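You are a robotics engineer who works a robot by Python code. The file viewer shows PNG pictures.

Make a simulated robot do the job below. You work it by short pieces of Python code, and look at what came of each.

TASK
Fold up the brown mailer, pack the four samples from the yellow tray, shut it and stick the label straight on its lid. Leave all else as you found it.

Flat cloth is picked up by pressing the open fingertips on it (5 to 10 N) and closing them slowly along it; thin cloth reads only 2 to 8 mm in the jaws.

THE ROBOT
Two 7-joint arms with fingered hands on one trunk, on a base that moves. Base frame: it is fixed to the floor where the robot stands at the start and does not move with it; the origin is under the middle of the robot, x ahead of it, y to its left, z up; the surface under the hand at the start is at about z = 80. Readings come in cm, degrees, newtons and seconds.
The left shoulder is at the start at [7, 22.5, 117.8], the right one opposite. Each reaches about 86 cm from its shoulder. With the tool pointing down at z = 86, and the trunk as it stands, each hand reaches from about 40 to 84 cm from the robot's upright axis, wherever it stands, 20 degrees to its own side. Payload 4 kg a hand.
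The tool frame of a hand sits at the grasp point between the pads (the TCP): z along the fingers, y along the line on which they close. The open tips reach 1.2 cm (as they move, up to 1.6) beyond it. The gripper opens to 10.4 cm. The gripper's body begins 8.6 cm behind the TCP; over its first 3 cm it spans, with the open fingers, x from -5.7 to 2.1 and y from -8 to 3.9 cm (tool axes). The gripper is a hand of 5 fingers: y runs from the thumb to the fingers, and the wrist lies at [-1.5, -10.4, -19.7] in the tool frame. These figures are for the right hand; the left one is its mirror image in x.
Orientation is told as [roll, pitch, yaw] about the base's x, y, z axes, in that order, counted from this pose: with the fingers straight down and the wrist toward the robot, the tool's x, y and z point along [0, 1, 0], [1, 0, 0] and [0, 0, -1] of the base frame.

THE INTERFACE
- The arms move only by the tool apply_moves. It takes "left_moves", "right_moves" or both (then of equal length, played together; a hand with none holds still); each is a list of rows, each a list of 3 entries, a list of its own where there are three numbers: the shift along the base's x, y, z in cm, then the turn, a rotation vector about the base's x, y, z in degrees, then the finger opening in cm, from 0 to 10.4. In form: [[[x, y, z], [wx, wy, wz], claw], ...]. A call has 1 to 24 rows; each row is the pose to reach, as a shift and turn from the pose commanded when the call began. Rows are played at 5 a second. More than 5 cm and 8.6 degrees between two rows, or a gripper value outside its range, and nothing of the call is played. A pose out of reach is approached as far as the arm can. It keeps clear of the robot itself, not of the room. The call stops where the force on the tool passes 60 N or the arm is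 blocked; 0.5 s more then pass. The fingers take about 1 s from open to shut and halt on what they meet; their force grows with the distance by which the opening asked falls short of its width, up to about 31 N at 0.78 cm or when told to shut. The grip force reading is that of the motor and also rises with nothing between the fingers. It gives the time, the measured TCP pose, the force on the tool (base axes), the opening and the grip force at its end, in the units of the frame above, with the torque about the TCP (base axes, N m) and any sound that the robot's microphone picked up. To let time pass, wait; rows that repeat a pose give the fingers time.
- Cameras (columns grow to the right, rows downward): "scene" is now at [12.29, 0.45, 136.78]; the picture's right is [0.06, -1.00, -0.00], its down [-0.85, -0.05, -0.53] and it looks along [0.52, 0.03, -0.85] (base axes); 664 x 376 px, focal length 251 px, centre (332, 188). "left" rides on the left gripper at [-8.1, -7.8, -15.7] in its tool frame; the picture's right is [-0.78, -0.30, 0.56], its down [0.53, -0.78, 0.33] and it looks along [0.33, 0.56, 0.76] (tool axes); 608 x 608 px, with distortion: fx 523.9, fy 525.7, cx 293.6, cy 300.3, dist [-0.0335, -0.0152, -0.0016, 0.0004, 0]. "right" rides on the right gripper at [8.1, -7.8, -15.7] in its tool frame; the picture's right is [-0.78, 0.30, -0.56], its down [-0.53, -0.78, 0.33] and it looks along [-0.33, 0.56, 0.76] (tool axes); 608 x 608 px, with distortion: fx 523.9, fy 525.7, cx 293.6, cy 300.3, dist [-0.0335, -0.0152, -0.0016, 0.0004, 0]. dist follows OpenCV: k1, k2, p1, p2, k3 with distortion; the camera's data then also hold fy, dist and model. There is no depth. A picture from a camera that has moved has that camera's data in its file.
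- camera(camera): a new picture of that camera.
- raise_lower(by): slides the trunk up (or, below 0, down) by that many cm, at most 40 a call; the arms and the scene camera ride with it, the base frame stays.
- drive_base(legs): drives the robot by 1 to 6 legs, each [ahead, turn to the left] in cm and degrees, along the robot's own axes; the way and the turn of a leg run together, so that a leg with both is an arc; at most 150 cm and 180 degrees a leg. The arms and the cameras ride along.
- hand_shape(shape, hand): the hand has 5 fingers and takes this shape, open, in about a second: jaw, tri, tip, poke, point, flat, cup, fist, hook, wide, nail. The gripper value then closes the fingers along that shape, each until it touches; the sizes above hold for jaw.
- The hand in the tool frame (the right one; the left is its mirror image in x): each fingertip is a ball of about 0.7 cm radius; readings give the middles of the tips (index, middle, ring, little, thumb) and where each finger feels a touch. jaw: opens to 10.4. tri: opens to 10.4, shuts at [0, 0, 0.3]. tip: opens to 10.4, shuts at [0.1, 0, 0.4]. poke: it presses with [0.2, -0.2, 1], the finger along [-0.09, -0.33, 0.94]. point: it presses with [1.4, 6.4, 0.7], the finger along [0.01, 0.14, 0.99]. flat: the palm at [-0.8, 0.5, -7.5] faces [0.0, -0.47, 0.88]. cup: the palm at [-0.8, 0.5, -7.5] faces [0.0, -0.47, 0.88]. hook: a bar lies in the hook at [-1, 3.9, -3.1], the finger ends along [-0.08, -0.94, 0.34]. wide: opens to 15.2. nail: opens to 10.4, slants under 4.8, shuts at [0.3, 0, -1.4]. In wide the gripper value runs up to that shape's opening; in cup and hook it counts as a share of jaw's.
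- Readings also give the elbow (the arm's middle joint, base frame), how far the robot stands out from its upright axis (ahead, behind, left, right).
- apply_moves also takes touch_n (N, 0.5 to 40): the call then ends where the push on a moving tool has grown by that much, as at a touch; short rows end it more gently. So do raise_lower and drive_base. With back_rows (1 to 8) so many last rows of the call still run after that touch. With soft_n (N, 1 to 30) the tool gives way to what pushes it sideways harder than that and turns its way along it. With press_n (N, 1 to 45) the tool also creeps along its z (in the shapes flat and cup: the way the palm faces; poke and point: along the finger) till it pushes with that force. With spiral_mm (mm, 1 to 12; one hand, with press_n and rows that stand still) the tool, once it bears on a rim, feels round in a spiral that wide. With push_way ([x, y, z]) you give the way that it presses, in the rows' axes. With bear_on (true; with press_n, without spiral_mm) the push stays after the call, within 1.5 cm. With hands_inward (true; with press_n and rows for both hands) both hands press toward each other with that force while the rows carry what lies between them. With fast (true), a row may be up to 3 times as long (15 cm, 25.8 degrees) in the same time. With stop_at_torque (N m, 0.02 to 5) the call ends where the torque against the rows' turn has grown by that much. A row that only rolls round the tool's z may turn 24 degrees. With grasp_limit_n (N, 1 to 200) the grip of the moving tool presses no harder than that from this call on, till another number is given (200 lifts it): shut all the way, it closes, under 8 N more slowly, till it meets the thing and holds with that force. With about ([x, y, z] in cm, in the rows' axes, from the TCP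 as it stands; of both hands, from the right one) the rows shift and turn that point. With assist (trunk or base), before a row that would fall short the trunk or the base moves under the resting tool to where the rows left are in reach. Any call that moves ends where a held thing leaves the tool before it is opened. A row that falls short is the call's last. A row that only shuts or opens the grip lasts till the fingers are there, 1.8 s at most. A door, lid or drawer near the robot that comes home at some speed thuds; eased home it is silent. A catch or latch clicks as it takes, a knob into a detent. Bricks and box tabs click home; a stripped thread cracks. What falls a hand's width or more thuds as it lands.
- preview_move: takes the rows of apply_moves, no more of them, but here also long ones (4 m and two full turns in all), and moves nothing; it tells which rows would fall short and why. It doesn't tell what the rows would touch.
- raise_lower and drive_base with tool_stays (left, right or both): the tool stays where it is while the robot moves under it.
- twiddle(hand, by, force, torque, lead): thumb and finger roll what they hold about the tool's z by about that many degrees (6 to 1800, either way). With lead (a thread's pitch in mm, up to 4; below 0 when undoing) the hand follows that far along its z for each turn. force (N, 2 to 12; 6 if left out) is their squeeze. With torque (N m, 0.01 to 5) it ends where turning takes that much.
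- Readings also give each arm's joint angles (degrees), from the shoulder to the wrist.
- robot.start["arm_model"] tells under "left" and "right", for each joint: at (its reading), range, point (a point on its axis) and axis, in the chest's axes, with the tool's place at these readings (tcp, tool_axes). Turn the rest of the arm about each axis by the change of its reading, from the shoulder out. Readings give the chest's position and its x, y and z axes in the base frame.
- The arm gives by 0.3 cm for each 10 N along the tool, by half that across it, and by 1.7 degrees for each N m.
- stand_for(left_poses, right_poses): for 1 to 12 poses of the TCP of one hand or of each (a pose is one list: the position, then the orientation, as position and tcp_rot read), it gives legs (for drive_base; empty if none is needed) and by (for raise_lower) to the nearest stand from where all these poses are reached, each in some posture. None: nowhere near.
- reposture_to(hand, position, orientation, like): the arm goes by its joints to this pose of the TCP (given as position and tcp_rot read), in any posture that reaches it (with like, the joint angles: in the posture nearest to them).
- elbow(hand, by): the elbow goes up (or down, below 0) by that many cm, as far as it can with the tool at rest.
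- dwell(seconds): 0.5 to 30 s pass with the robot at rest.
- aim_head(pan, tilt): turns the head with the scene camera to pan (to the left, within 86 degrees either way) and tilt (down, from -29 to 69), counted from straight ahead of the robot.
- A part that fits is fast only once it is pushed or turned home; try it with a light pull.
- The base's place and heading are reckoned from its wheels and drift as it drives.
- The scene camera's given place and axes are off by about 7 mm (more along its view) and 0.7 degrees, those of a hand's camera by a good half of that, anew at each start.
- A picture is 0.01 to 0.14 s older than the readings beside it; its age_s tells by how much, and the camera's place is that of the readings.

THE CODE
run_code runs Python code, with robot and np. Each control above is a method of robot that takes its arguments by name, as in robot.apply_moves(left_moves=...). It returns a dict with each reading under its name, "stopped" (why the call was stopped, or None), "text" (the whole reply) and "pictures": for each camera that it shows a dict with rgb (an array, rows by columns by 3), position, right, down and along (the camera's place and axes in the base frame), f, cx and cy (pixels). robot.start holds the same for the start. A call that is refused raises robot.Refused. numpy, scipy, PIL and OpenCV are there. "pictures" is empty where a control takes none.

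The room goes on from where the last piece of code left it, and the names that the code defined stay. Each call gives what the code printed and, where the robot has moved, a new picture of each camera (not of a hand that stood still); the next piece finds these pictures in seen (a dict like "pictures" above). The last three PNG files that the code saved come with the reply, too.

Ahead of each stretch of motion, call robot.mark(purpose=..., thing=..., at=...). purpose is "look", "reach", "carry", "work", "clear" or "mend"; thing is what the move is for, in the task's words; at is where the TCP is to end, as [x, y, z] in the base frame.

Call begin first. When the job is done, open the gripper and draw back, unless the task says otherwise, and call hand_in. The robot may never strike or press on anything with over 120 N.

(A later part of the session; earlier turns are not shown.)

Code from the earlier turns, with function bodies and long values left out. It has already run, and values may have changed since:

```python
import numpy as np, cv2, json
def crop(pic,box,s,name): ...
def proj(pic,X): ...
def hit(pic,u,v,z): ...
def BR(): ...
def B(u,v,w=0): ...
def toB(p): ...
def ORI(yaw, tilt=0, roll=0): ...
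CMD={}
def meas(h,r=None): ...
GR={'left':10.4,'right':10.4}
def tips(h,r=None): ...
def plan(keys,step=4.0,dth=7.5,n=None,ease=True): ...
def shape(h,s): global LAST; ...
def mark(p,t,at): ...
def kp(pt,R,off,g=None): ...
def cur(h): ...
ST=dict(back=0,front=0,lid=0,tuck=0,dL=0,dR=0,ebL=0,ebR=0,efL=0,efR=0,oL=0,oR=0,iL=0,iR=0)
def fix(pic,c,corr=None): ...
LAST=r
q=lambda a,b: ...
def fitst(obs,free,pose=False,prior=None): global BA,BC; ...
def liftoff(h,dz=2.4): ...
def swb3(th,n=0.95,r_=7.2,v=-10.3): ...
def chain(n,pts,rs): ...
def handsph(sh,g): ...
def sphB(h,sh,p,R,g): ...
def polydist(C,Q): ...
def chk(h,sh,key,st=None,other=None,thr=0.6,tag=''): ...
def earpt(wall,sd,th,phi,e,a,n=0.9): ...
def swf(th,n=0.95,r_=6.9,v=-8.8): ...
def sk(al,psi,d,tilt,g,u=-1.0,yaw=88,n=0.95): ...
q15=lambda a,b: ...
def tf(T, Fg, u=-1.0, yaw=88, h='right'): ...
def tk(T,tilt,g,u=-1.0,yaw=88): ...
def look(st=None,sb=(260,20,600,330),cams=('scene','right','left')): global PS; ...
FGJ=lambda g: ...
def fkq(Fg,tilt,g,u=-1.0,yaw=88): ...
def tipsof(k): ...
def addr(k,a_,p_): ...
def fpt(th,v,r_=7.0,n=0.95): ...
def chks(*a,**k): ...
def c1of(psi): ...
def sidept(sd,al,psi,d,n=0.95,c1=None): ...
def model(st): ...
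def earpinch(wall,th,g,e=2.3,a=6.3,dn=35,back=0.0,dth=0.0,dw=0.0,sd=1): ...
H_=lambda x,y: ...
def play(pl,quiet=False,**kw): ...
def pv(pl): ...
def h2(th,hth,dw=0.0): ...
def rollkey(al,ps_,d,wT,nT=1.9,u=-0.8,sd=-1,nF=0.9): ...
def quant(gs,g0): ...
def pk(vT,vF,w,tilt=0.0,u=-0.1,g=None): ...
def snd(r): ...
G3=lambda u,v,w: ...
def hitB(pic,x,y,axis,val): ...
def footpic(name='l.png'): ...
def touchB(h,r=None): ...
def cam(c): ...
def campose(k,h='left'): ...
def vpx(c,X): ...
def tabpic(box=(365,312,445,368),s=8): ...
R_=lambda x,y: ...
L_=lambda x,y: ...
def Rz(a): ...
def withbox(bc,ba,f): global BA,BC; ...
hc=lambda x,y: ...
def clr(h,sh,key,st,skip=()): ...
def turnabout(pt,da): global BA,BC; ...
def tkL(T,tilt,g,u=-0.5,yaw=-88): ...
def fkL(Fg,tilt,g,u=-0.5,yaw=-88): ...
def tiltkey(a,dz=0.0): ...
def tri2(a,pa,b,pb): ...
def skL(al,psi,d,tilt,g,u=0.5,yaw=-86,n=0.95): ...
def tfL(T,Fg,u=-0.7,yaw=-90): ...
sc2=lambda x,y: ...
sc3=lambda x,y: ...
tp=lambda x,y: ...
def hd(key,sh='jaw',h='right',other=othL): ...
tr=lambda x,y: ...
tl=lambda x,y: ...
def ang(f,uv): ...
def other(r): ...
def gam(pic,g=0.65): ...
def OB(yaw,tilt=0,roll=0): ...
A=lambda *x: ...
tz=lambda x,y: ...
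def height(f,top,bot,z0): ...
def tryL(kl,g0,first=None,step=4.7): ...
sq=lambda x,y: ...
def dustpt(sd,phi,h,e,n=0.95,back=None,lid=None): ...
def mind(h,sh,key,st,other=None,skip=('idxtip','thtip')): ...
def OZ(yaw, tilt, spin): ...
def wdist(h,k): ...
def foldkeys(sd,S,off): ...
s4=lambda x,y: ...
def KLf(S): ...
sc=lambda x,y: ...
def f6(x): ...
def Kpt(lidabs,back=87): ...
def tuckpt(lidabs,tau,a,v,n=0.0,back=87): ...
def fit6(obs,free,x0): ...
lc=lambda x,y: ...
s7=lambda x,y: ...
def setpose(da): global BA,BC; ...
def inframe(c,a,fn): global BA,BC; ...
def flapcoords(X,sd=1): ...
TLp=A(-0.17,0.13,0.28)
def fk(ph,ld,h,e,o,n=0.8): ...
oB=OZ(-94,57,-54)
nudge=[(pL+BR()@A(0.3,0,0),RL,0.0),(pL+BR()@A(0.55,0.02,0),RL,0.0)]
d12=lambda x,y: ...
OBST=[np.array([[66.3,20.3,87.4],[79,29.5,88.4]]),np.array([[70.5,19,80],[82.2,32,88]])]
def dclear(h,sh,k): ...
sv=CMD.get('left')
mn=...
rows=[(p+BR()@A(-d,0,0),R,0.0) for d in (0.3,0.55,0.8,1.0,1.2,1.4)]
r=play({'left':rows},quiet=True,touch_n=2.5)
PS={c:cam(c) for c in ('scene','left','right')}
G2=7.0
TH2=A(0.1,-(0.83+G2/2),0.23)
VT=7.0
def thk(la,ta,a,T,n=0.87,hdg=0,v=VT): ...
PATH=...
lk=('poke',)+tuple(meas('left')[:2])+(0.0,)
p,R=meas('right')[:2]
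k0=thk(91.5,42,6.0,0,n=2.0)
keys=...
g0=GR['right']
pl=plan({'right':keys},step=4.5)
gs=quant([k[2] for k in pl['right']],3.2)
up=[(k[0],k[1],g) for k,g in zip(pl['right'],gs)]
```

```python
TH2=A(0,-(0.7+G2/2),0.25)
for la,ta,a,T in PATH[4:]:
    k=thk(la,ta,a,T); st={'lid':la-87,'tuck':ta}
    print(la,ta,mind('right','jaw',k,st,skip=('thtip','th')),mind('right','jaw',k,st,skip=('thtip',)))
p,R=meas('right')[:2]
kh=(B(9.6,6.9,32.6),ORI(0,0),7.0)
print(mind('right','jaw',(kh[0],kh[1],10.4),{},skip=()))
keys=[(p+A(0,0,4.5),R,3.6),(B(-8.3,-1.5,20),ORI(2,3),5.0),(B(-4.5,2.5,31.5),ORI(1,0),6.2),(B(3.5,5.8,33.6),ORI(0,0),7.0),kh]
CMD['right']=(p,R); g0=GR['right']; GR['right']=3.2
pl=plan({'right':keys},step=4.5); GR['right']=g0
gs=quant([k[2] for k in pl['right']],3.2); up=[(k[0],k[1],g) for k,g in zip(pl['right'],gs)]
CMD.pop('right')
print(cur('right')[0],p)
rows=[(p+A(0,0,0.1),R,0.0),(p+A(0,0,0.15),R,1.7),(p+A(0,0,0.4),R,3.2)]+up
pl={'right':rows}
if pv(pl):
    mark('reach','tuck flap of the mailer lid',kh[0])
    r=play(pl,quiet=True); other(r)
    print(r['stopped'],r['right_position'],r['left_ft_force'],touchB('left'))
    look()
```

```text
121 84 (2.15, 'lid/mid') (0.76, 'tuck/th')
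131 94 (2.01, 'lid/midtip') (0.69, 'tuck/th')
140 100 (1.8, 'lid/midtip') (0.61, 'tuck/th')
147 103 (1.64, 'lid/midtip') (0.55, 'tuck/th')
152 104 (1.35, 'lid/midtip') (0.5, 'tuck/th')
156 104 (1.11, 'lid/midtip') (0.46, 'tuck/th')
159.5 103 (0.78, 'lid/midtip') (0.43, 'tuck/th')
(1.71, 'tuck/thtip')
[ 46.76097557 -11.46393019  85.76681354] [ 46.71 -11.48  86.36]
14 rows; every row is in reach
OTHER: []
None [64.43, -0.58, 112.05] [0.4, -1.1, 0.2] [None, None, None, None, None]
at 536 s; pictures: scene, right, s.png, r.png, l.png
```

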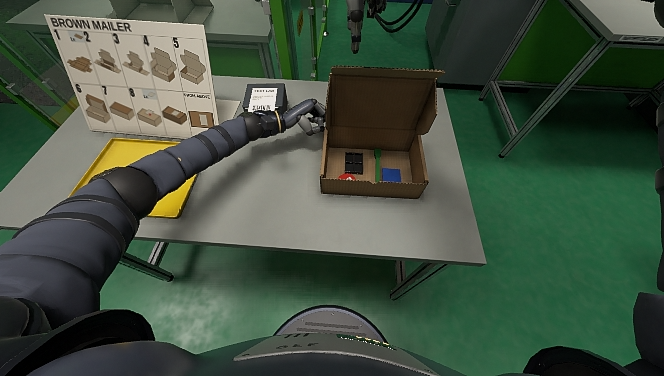

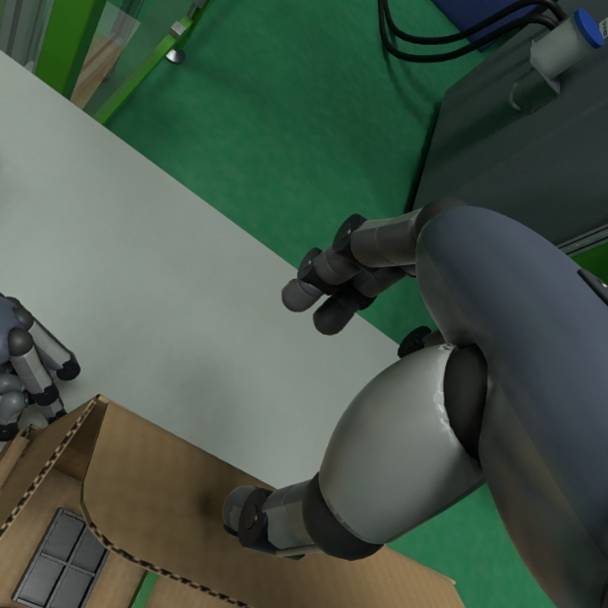

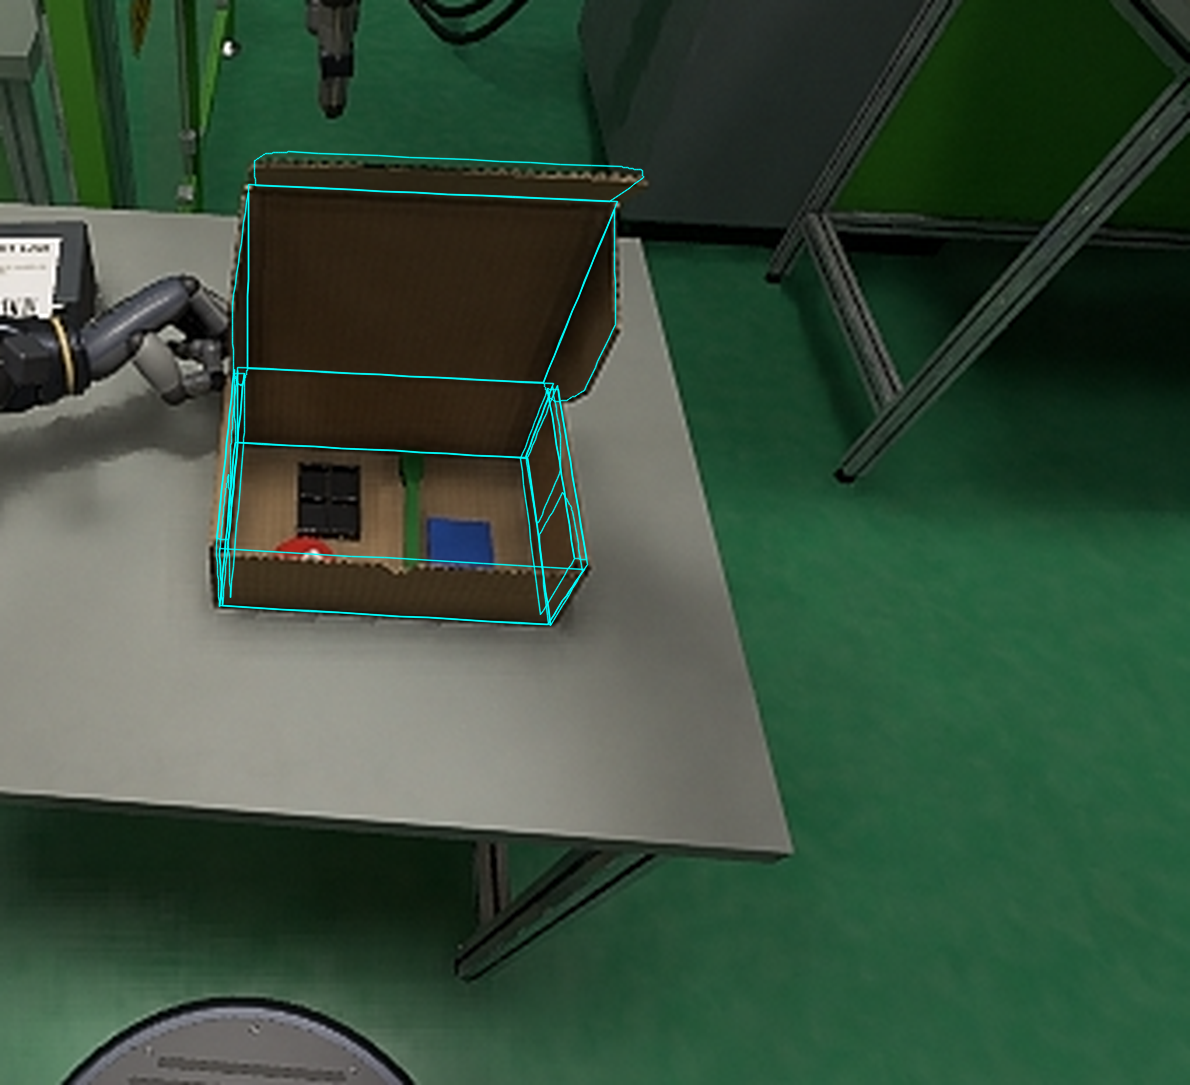

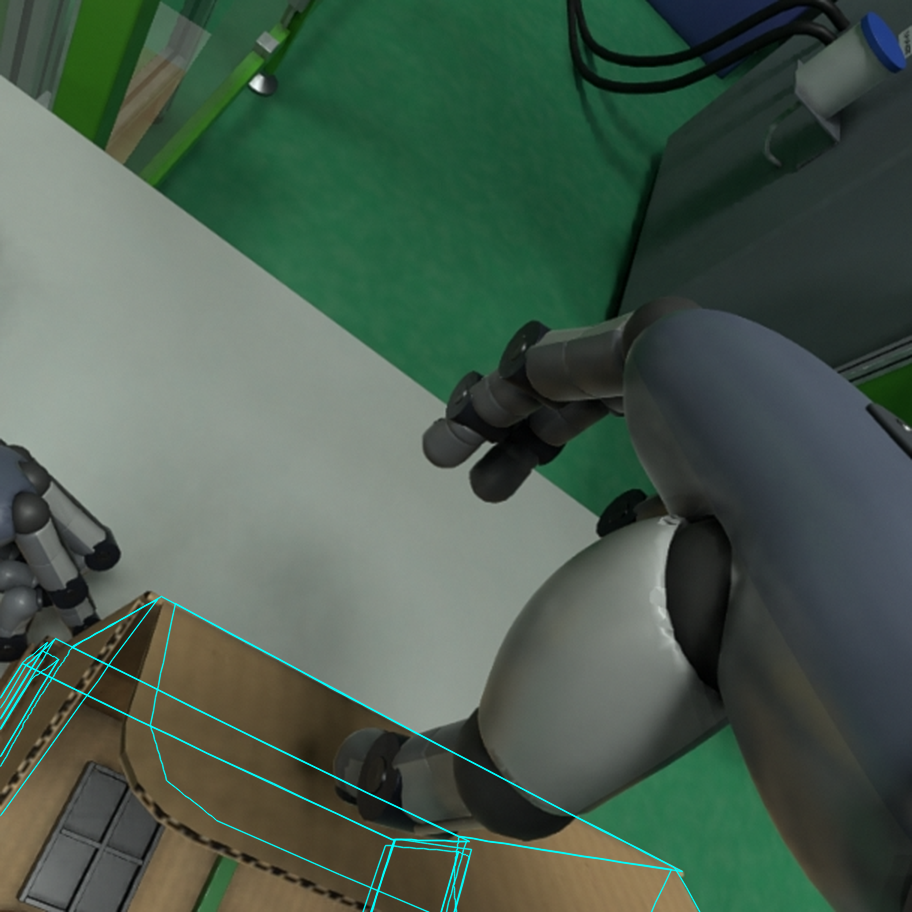

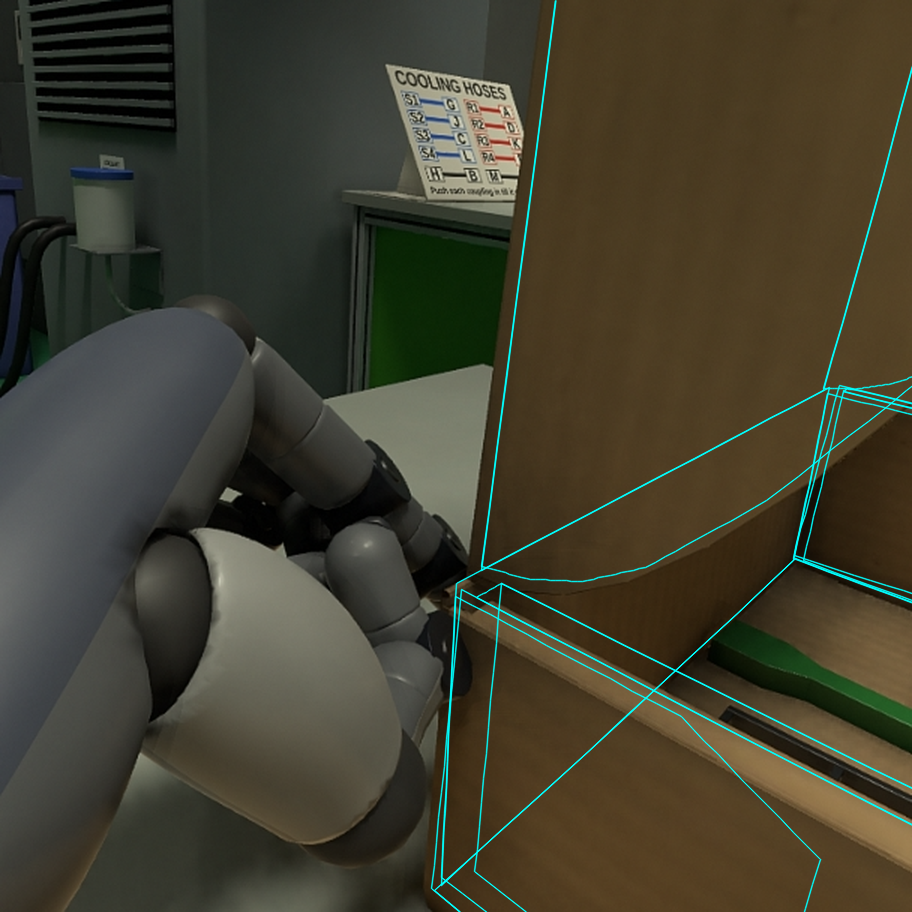

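```python
obs=[('scene',PS['scene'],A(-8.4,12.7,0),sc(215,606)),('scene',PS['scene'],A(-8.4,-12.7,0),sc(552,626)),('scene',PS['scene'],A(-8.65,12.6,8.7),sc(212,552)),('scene',PS['scene'],A(-8.65,-12.6,8.7),sc(588,572)),('scene',PS['scene'],('lid',2),sc(619,203)),('scene',PS['scene'],('lid',1),sc(247,186)),
('scene',PS['scene'],('tuck',4),sc(630,180)),('scene',PS['scene'],('tuck',3),sc(280,162)),('scene',PS['scene'],A(8.05,-11.9,0.3),sc(525,459)),
('right',PS['right'],('lid',1),hc(152,596)),('right',PS['right'],('lid',2),hc(681,873)),('right',PS['right'],('tuck',3),hc(190,838)),('left',PS['left'],A(8.4,12.7,0),hc(430,893)),('left',PS['left'],A(8.05,-11.9,0.3),hc(797,561))]
fitst(obs,['lid','tuck'],pose=True)
print(toB(tips('left')[0]))
shape('right','jaw'); CMD.pop('right',None); print(GR,cur('right')[0],LAST['right_position'],LAST['right_fingertips'])
```

```text
{'lid': np.float64(4.5), 'tuck': np.float64(46.9)} [54.96 -7.5  80.  ] 0.58 res 3.6 1.28
[ 9.66404943 10.60621984  7.19627295]
right jaw [[0.61, 5.68, 0.34], [-1.11, 5.88, 0.44], [-2.64, 5.04, 0.27], [-4.32, 4.69, -1.41], [0.07, -5.91, 0.23]] 9.61
{'left': 0.0, 'right': 10.4} [ 64.44  -0.62 112.01] [64.44, -0.62, 112.01] [[0.61, 5.68, 0.34], [-1.11, 5.88, 0.44], [-2.64, 5.04, 0.27], [-4.32, 4.69, -1.41], [0.07, -5.91, 0.23]]
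at 538 s; pictures: scene, right
```

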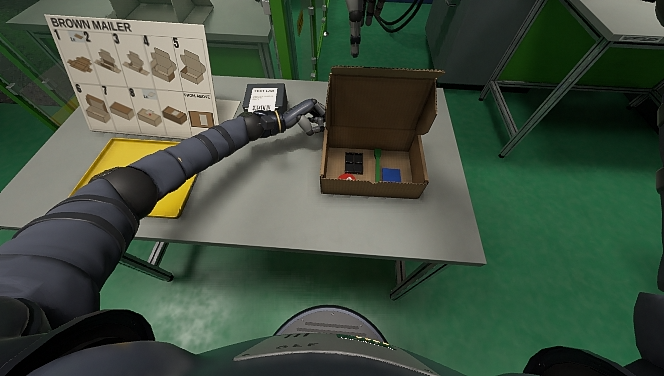

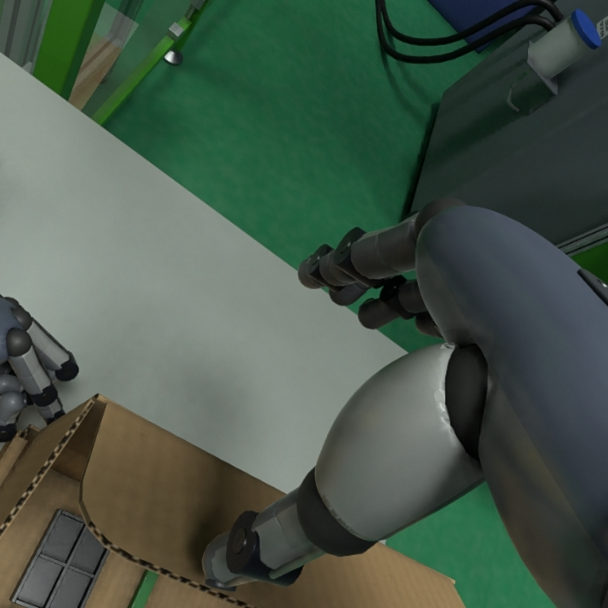

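```python
PATH=[(91.5,47,6.0,0),(96,53,5.95,1.5),(101,60,5.85,4),(106,67,5.75,7),(112,75,5.6,11),(118,82,5.5,15),(124,89,5.35,18.5),(130,94,5.25,22),(135,98,5.15,24)]
k0=thk(91.5,47,6.0,0,n=2.2); k1=thk(91.5,47,6.0,0,n=1.4)
rows=[(k0[0]+BR()@A(0.5,0,0.3),k0[1],8.4),(k1[0],k1[1],7.0)]
for i,s in enumerate(PATH):
    k=thk(*s); rows.append((k[0]+BR()@A(0.25*min(1,i/6),0,0),k[1],7.0))
for k in rows: print(toB(k[0]).round(1),end=' ')
pl={'right':rows}
if pv(pl):
    mark('work','mailer lid and its tuck flap',rows[-1][0])
    r=play(pl,quiet=True); other(r)
    print(r['stopped'],[l for l in r['text'].split('\n') if '_ft_' in l or 'touch' in l or 'fingert' in l or 'right_joint' in l or 'width' in l])
    ST.update(lid=48,tuck=98); look()
```

```text
[ 9.9  7.  30.7] [ 8.9  7.  29.8] [ 8.6  7.  29.4] [ 6.6  7.  28.6] [ 4.7  7.  27.5] [ 3.   7.  26.2] [ 1.3  7.  24.6] [-0.1  7.  22.9] [-1.   7.  21.2] [-1.9  7.  19.6] [-2.4  7.  18.2] 11 rows; every row is in reach
OTHER: []
None ['left_ft_force: [2.6, -0.6, 0.4]', 'left_ft_torque: [0.01, -0.02, -0.01]', 'left_gripper_width: 0.01', 'left_fingertips: [[-0.22, 0.01, 0.31], [0.82, -0.36, -4.74], [2.51, -0.73, -5.5], [3.68, -0.96, -6.18], [-0.66, -0.4, -4.04]]', 'left_touch: [[-0.49, -0.3, 0.44], -, -, -, -]', 'right_ft_force: [-2.7, -0.2, 2.4]', 'right_ft_torque: [-0.03, 0.18, 0.0]', 'right_gripper_width: 6.92', 'right_fingertips: [[0.6, 4.15, 0.43], [-1.11, 4.3, 0.43], [-2.7, 4.28, 0.0], [-4.28, 4.44, -1.32], [-0.16, -4.43, 0.33]]', 'right_touch: [-, -, -, -, [-0.1, -4.34, 0.84]]', 'right_joint angles: [107.3, 14.0, -120.2, 120.7, 32.8, -83.9, 122.3]']
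at 542 s; pictures: scene, right, s.png, r.png, l.png
```

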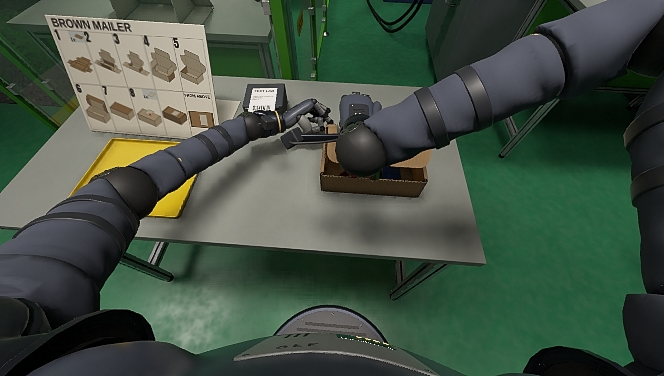

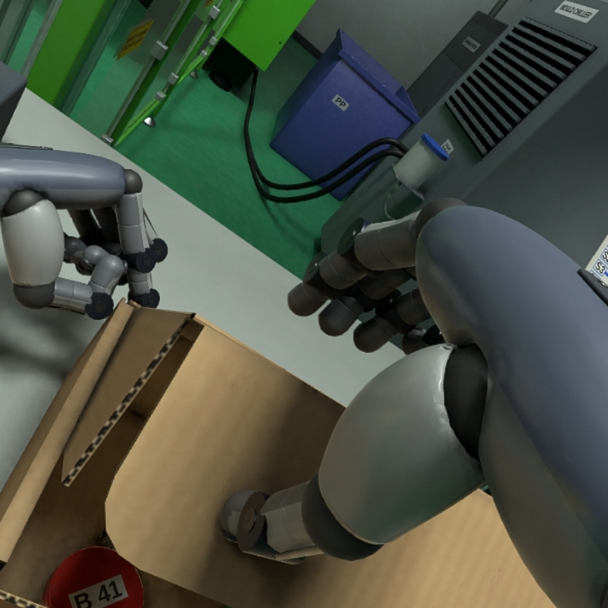

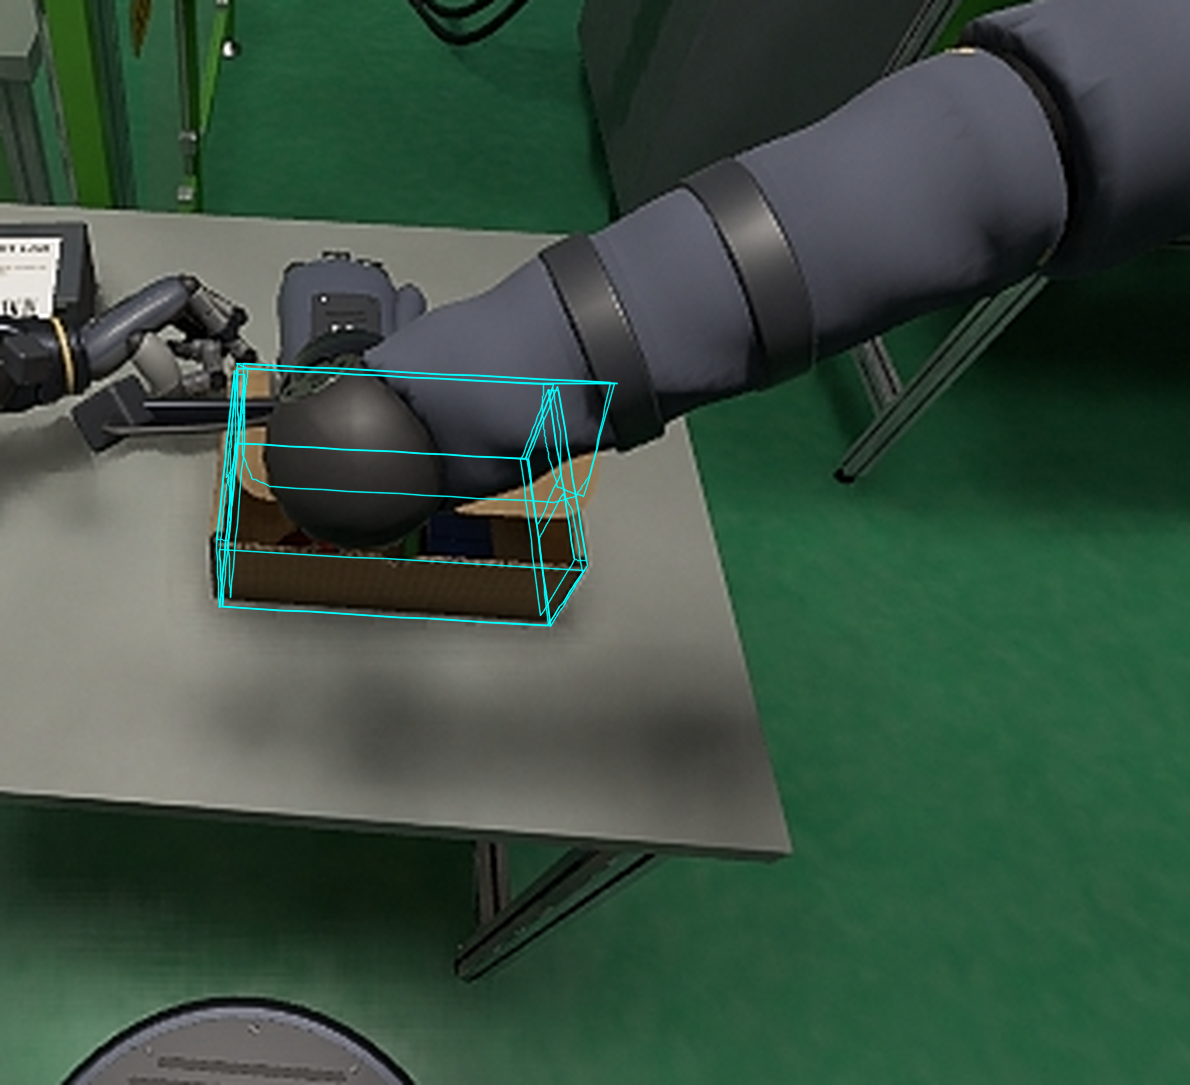

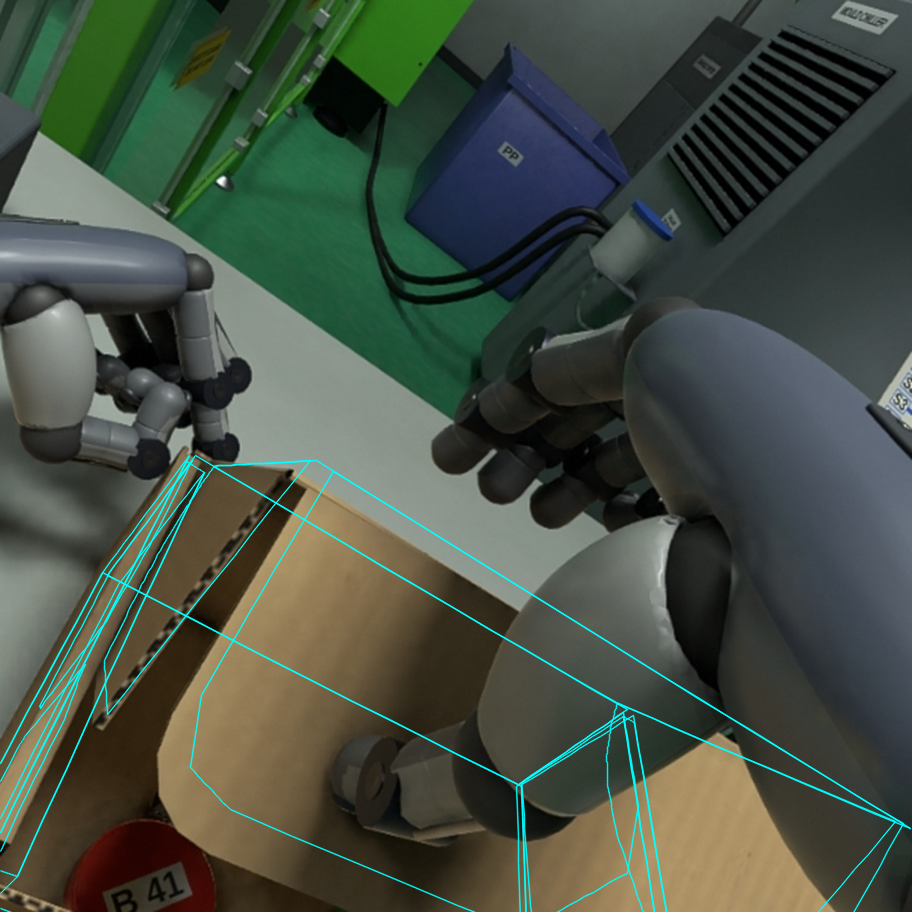

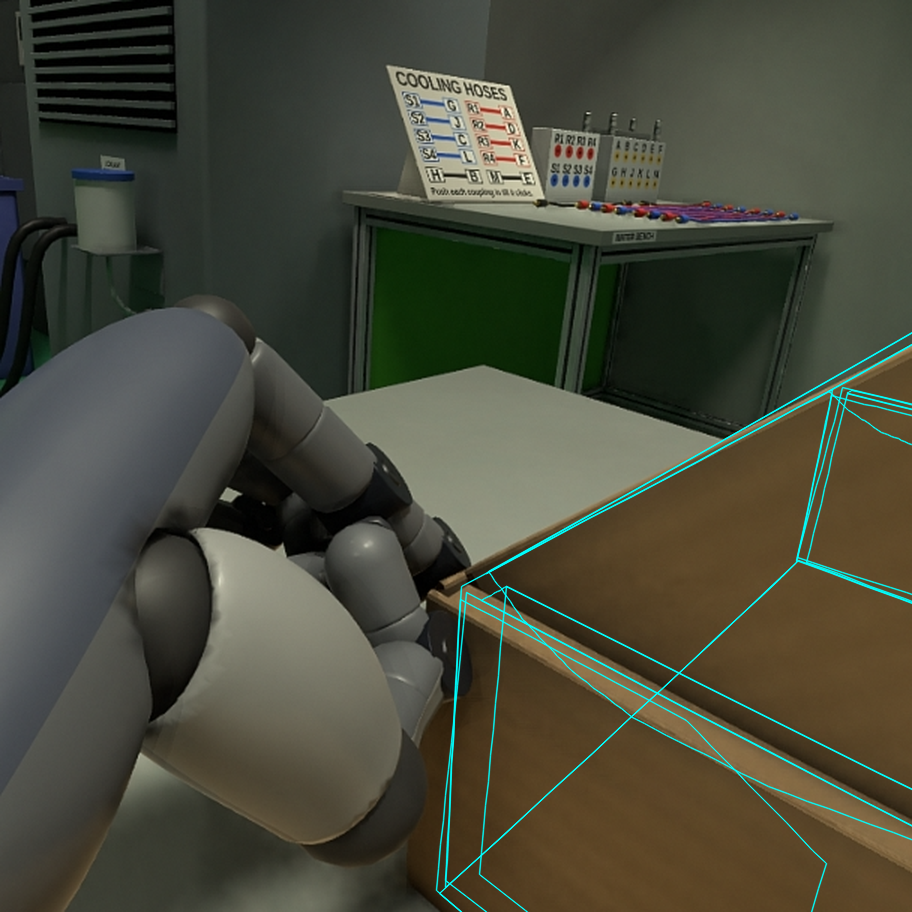

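```python
obs=[('scene',PS['scene'],A(-8.4,12.7,0),sc(215,598)),('scene',PS['scene'],A(-8.4,-12.7,0),sc(552,620)),('scene',PS['scene'],A(-8.65,12.6,8.7),sc(212,544)),('scene',PS['scene'],A(-8.65,-12.6,8.7),sc(587,565)),
('scene',PS['scene'],('tuck',4),sc(558,518)),
('right',PS['right'],('lid',1),hc(296,474)),('right',PS['right'],('dL',6),hc(100,724)),('right',PS['right'],('tuck',1),hc(166,727)),('right',PS['right'],('tuck',2),hc(162,805)),('right',PS['right'],('tuck',3),hc(210,853)),('right',PS['right'],A(8.4,12.9,8.75),hc(186,450)),('right',PS['right'],A(-7.95,11.95,8.75),hc(8,850)),
('left',PS['left'],A(8.4,12.7,0),hc(407,880)),('left',PS['left'],A(8.4,12.9,8.75),hc(428,594))]
fitst(obs,['lid','tuck','back','dL'],pose=True)
th=toB(tips('right')[4]); print('thumb',th.round(2),'left tip',toB(tips('left')[0]).round(2))
la=ST['back']+ST['lid']; K=Kpt(la,ST['back']); t=np.radians(la+ST['tuck']); d=th-K
print('la',la,'K',K.round(2),'a',d@A(np.cos(t),0,np.sin(t)),'n',d@A(np.sin(t),0,-np.cos(t)),'tip',toB(tuckpt(la,ST['tuck'],7.6,0,0,ST['back'])).round(2))
look()
```

```text
{'lid': np.float64(48.9), 'tuck': np.float64(86.3), 'back': np.float64(88.9), 'dL': np.float64(88.3)} [55.35 -7.42 80.  ] -0.12 res 3.4 1.23
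thumb [-6.97  6.82 16.28] left tip [ 9.18 10.65  7.25]
la 137.8 K [-3.41  0.   19.3 ] a 4.662801647579324 n 0.3133627784727828 tip [-8.86 -0.   14.01]
at 542 s; pictures: s.png, r.png, l.png
```

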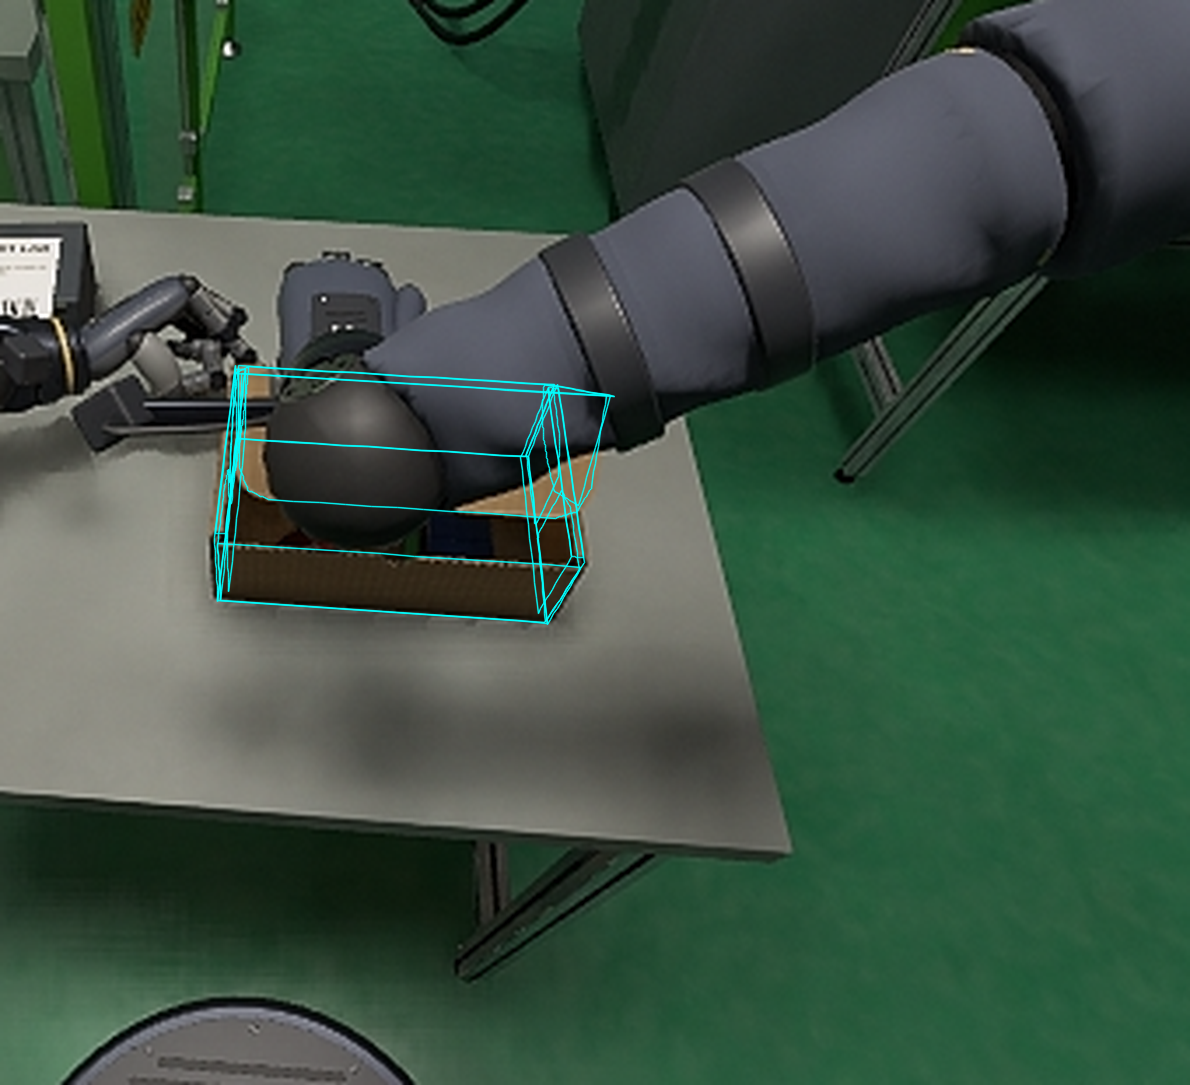

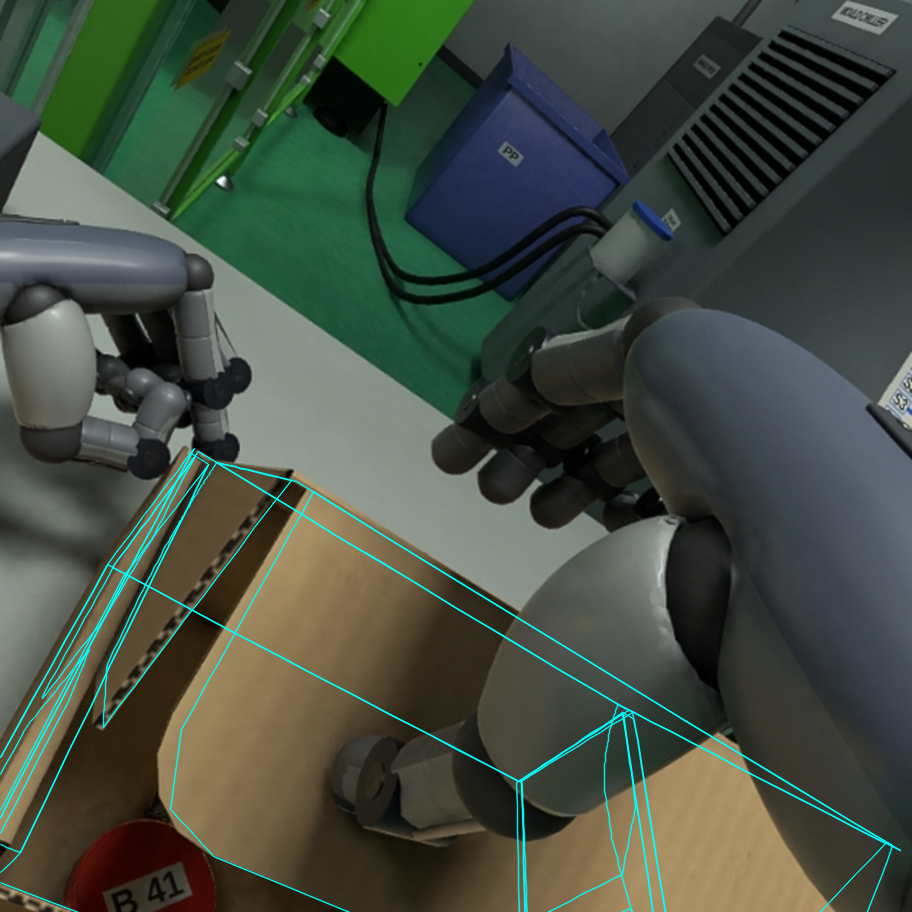

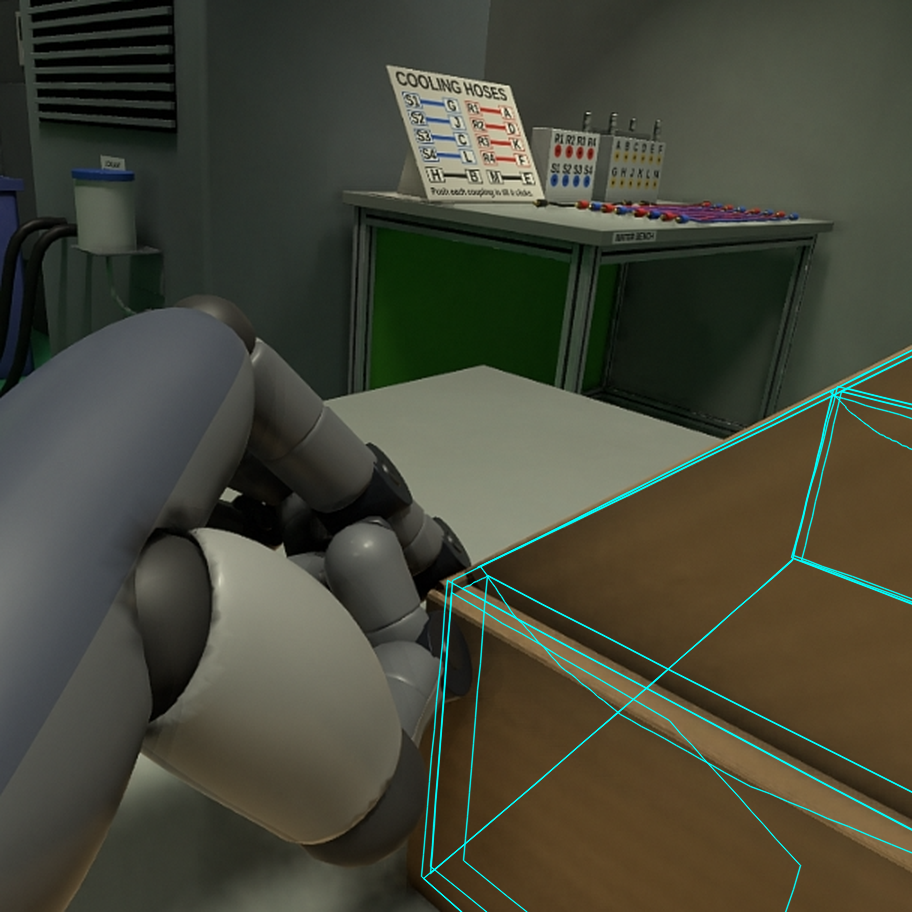

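```python
p,R=cur('right')[:2]; tc=toB(p+R@TH2); dfl=tc-th; print(tc.round(2),dfl.round(2))
def thxy(u,w,T,g=7.0): return kp(B(u+dfl[0],tc[1],w+dfl[2]),ORI(0.6,T),TH2,g)
rows=[thxy(-6.9,15.2,25.5),thxy(-6.88,14.1,27),thxy(-6.9,13.1,28),thxy(-6.95,12.3,29)]
pl={'right':rows}
if pv(pl):
    r=play(pl,quiet=True); other(r)
    print(r['stopped'],[l for l in r['text'].split('\n') if '_ft_' in l or 'touch' in l or 'fingert' in l or 'width' in l])
    ST.update(lid=62,tuck=102,back=89); print(toB(tips('right')[4]).round(2)); look()
```

```text
[-6.61  6.85 16.27] [ 0.36  0.03 -0.02]
4 rows; every row is in reach
OTHER: []
None ['left_ft_force: [3.0, 0.0, 0.1]', 'left_ft_torque: [0.02, 0.04, 0.02]', 'left_gripper_width: 0.01', 'left_fingertips: [[-0.23, 0.18, 0.41], [0.82, -0.36, -4.74], [2.51, -0.73, -5.5], [3.68, -0.96, -6.18], [-0.66, -0.4, -4.04]]', 'left_touch: [[-0.53, -0.19, 0.42], -, -, -, -]', 'right_ft_force: [-3.9, -0.9, 3.9]', 'right_ft_torque: [0.01, 0.2, 0.0]', 'right_gripper_width: 7.23', 'right_fingertips: [[0.6, 4.15, 0.43], [-1.11, 4.3, 0.43], [-2.7, 4.28, 0.0], [-4.28, 4.44, -1.32], [-0.04, -4.44, 0.31]]', 'right_touch: [-, -, -, -, [0.04, -3.96, 0.73]]']
[-7.07  6.97 12.43]
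at 544 s; pictures: scene, right, s.png, r.png, l.png
```

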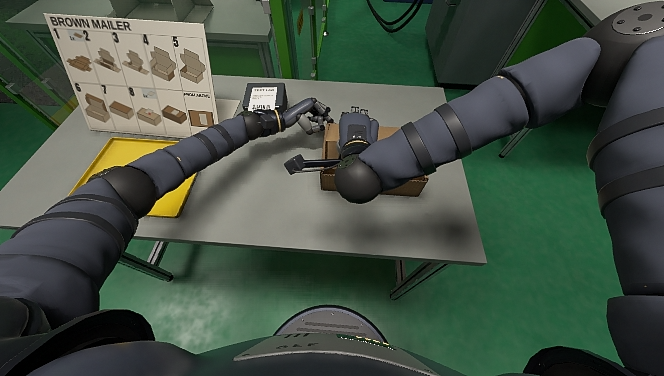

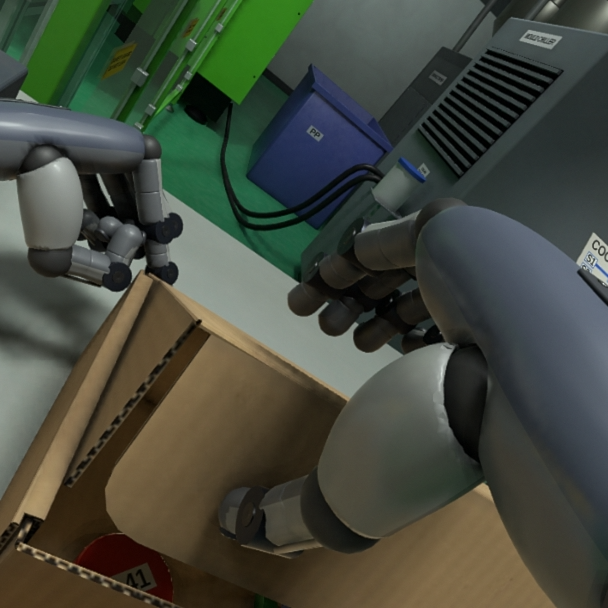

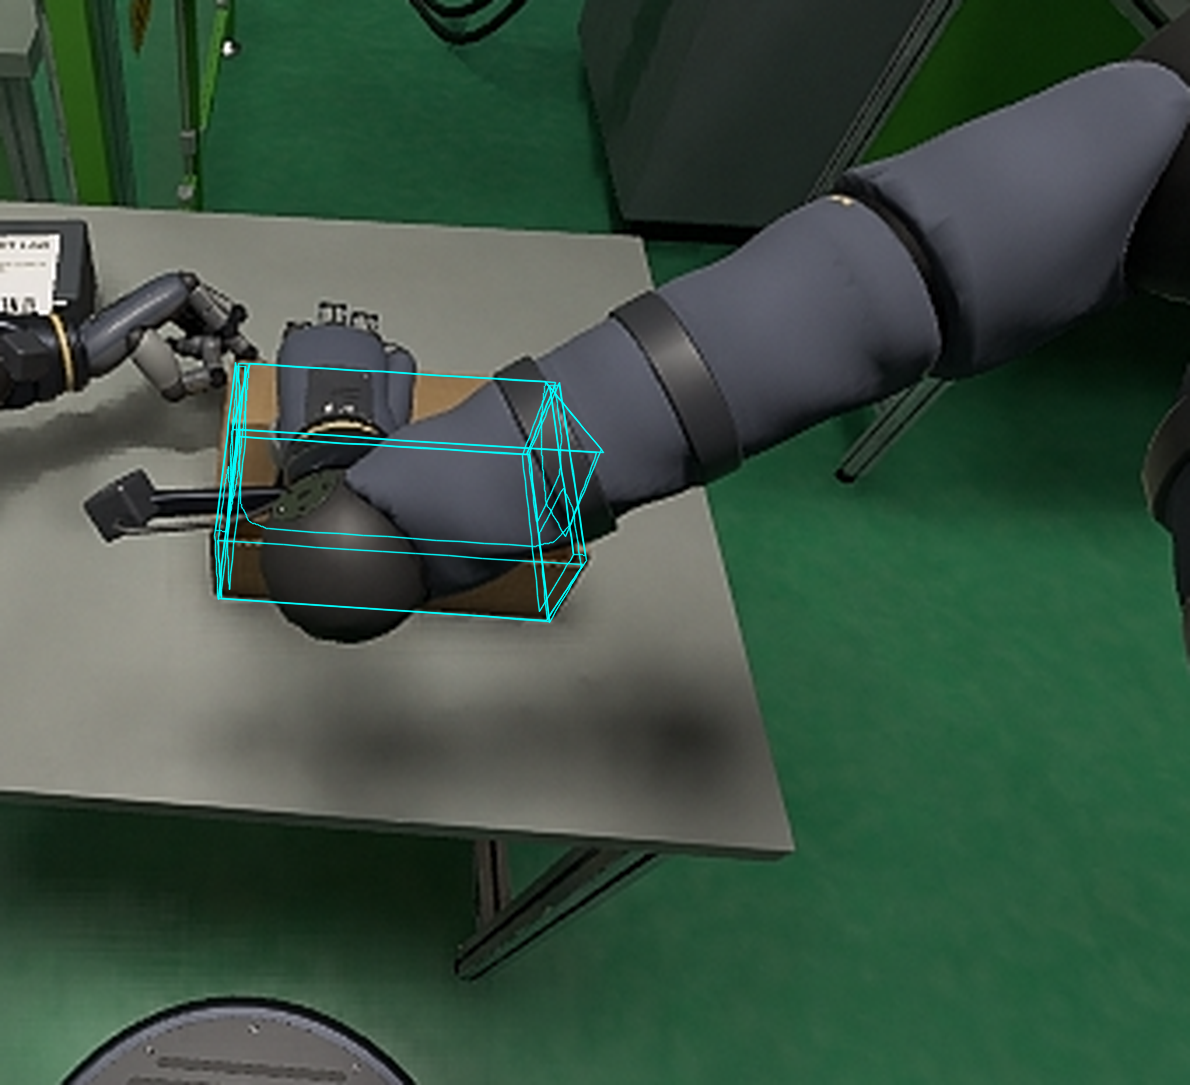

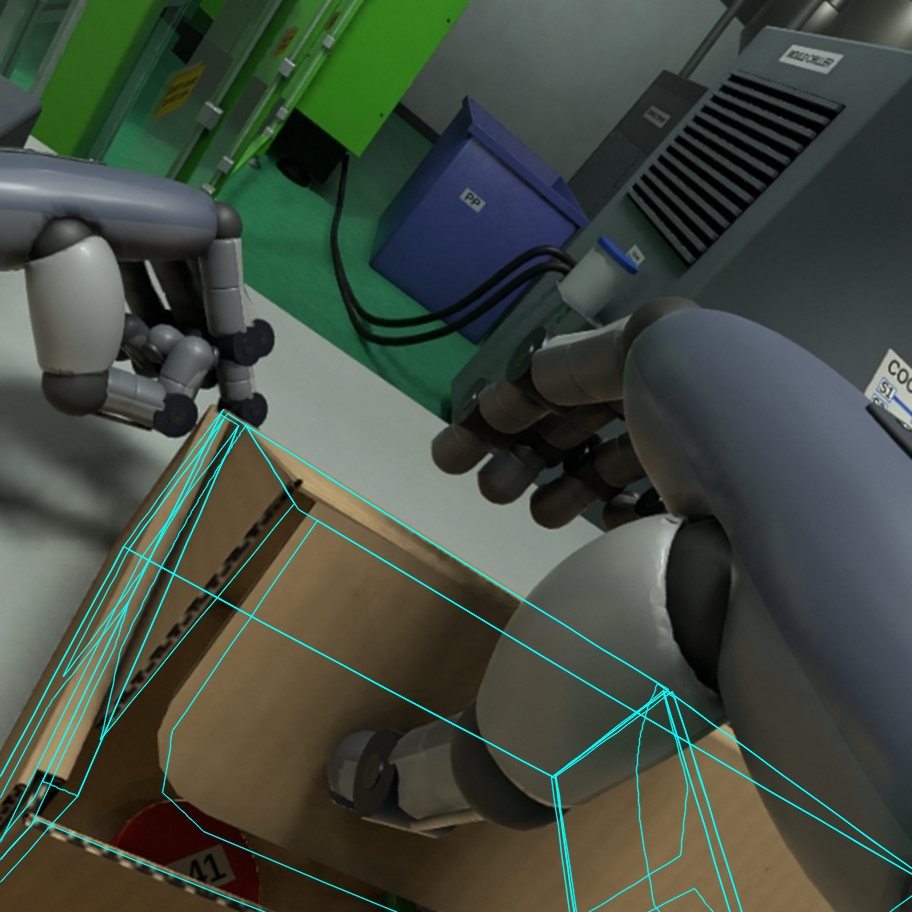

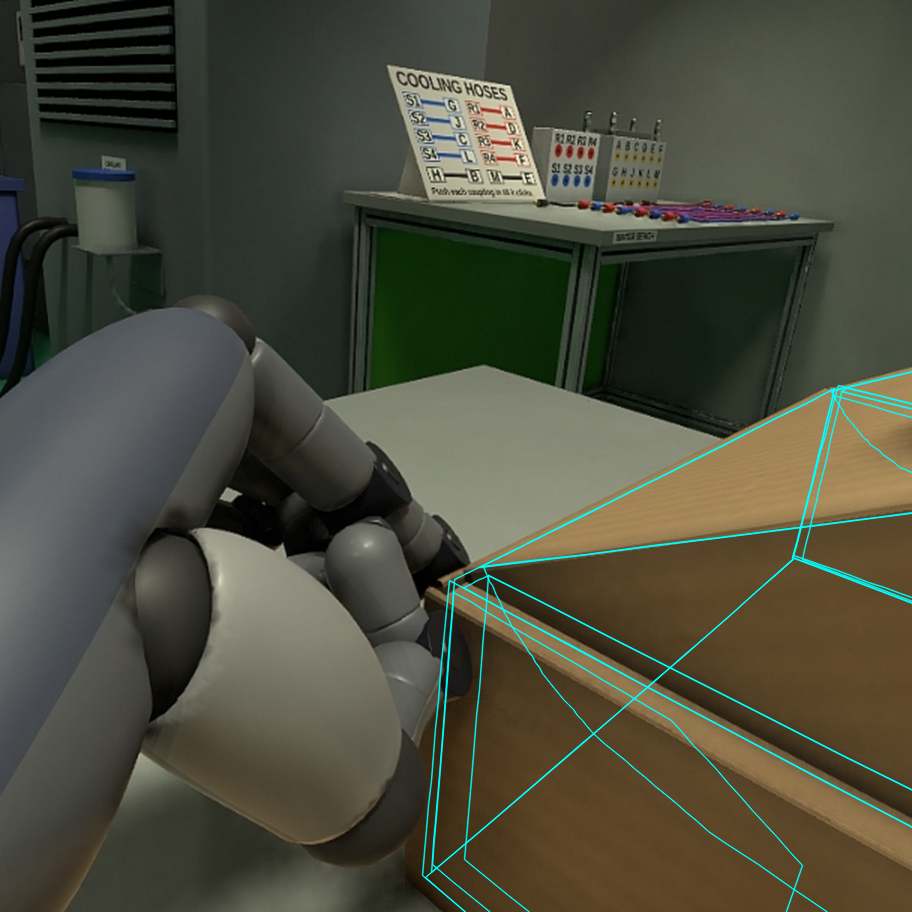

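```python
obs=[('scene',PS['scene'],A(-8.4,12.7,0),sc(215,595)),('scene',PS['scene'],A(-8.4,-12.7,0),sc(552,619)),('scene',PS['scene'],A(-8.65,12.6,8.7),sc(212,541)),('scene',PS['scene'],A(-8.65,-12.6,8.7),sc(589,563)),
('right',PS['right'],('lid',1),hc(303,486)),('right',PS['right'],('dL',6),hc(100,728)),('right',PS['right'],('tuck',1),hc(166,712)),('right',PS['right'],('tuck',2),hc(161,772)),('right',PS['right'],('tuck',3),hc(205,815)),('right',PS['right'],A(8.4,12.9,8.75),hc(213,406)),('right',PS['right'],A(-7.95,11.95,8.75),hc(58,780)),('right',PS['right'],('front',1),hc(30,818)),
('left',PS['left'],A(8.4,12.7,0),hc(405,878)),('left',PS['left'],A(8.4,12.9,8.75),hc(426,592))]
fitst(obs,['lid','tuck','back','dL','front'],pose=True)
th=toB(tips('right')[4]); print('thumb',th.round(2),'fingers',toB(tips('right')[:3]).round(2))
la=ST['back']+ST['lid']; K=Kpt(la,ST['back']); t=np.radians(la+ST['tuck']); d=th-K
print('la',la,'K',K.round(2),'a',d@A(np.cos(t),0,np.sin(t)),'n',d@A(np.sin(t),0,-np.cos(t)),'tip',toB(tuckpt(la,ST['tuck'],7.6,0,0,ST['back'])).round(2))
fr=fix(PS['right'],'right'); print([toB(hit(fr,*hc(*q),88.6)).round(2) for q in [(60,830),(235,908)]])
```

```text
{'lid': np.float64(60.1), 'tuck': np.float64(103.0), 'back': np.float64(89.7), 'dL': np.float64(88.4), 'front': np.float64(85.7)} [55.48 -7.35 80.  ] -0.17 res 2.6 1.11
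thumb [-7.2   6.89 12.43] fingers [[ 0.39  7.55 16.45]
 [ 0.54  5.84 16.5 ]
 [ 0.33  4.25 16.85]]
la 149.8 K [-5.49  0.   16.61] a 4.499204708557804 n 0.3955384505486648 tip [-7.74  0.    9.35]
[array([-8.86, 11.75,  8.6 ]), array([-9.01,  7.55,  8.6 ])]
at 544 s; pictures: none, as the robot has not moved
```

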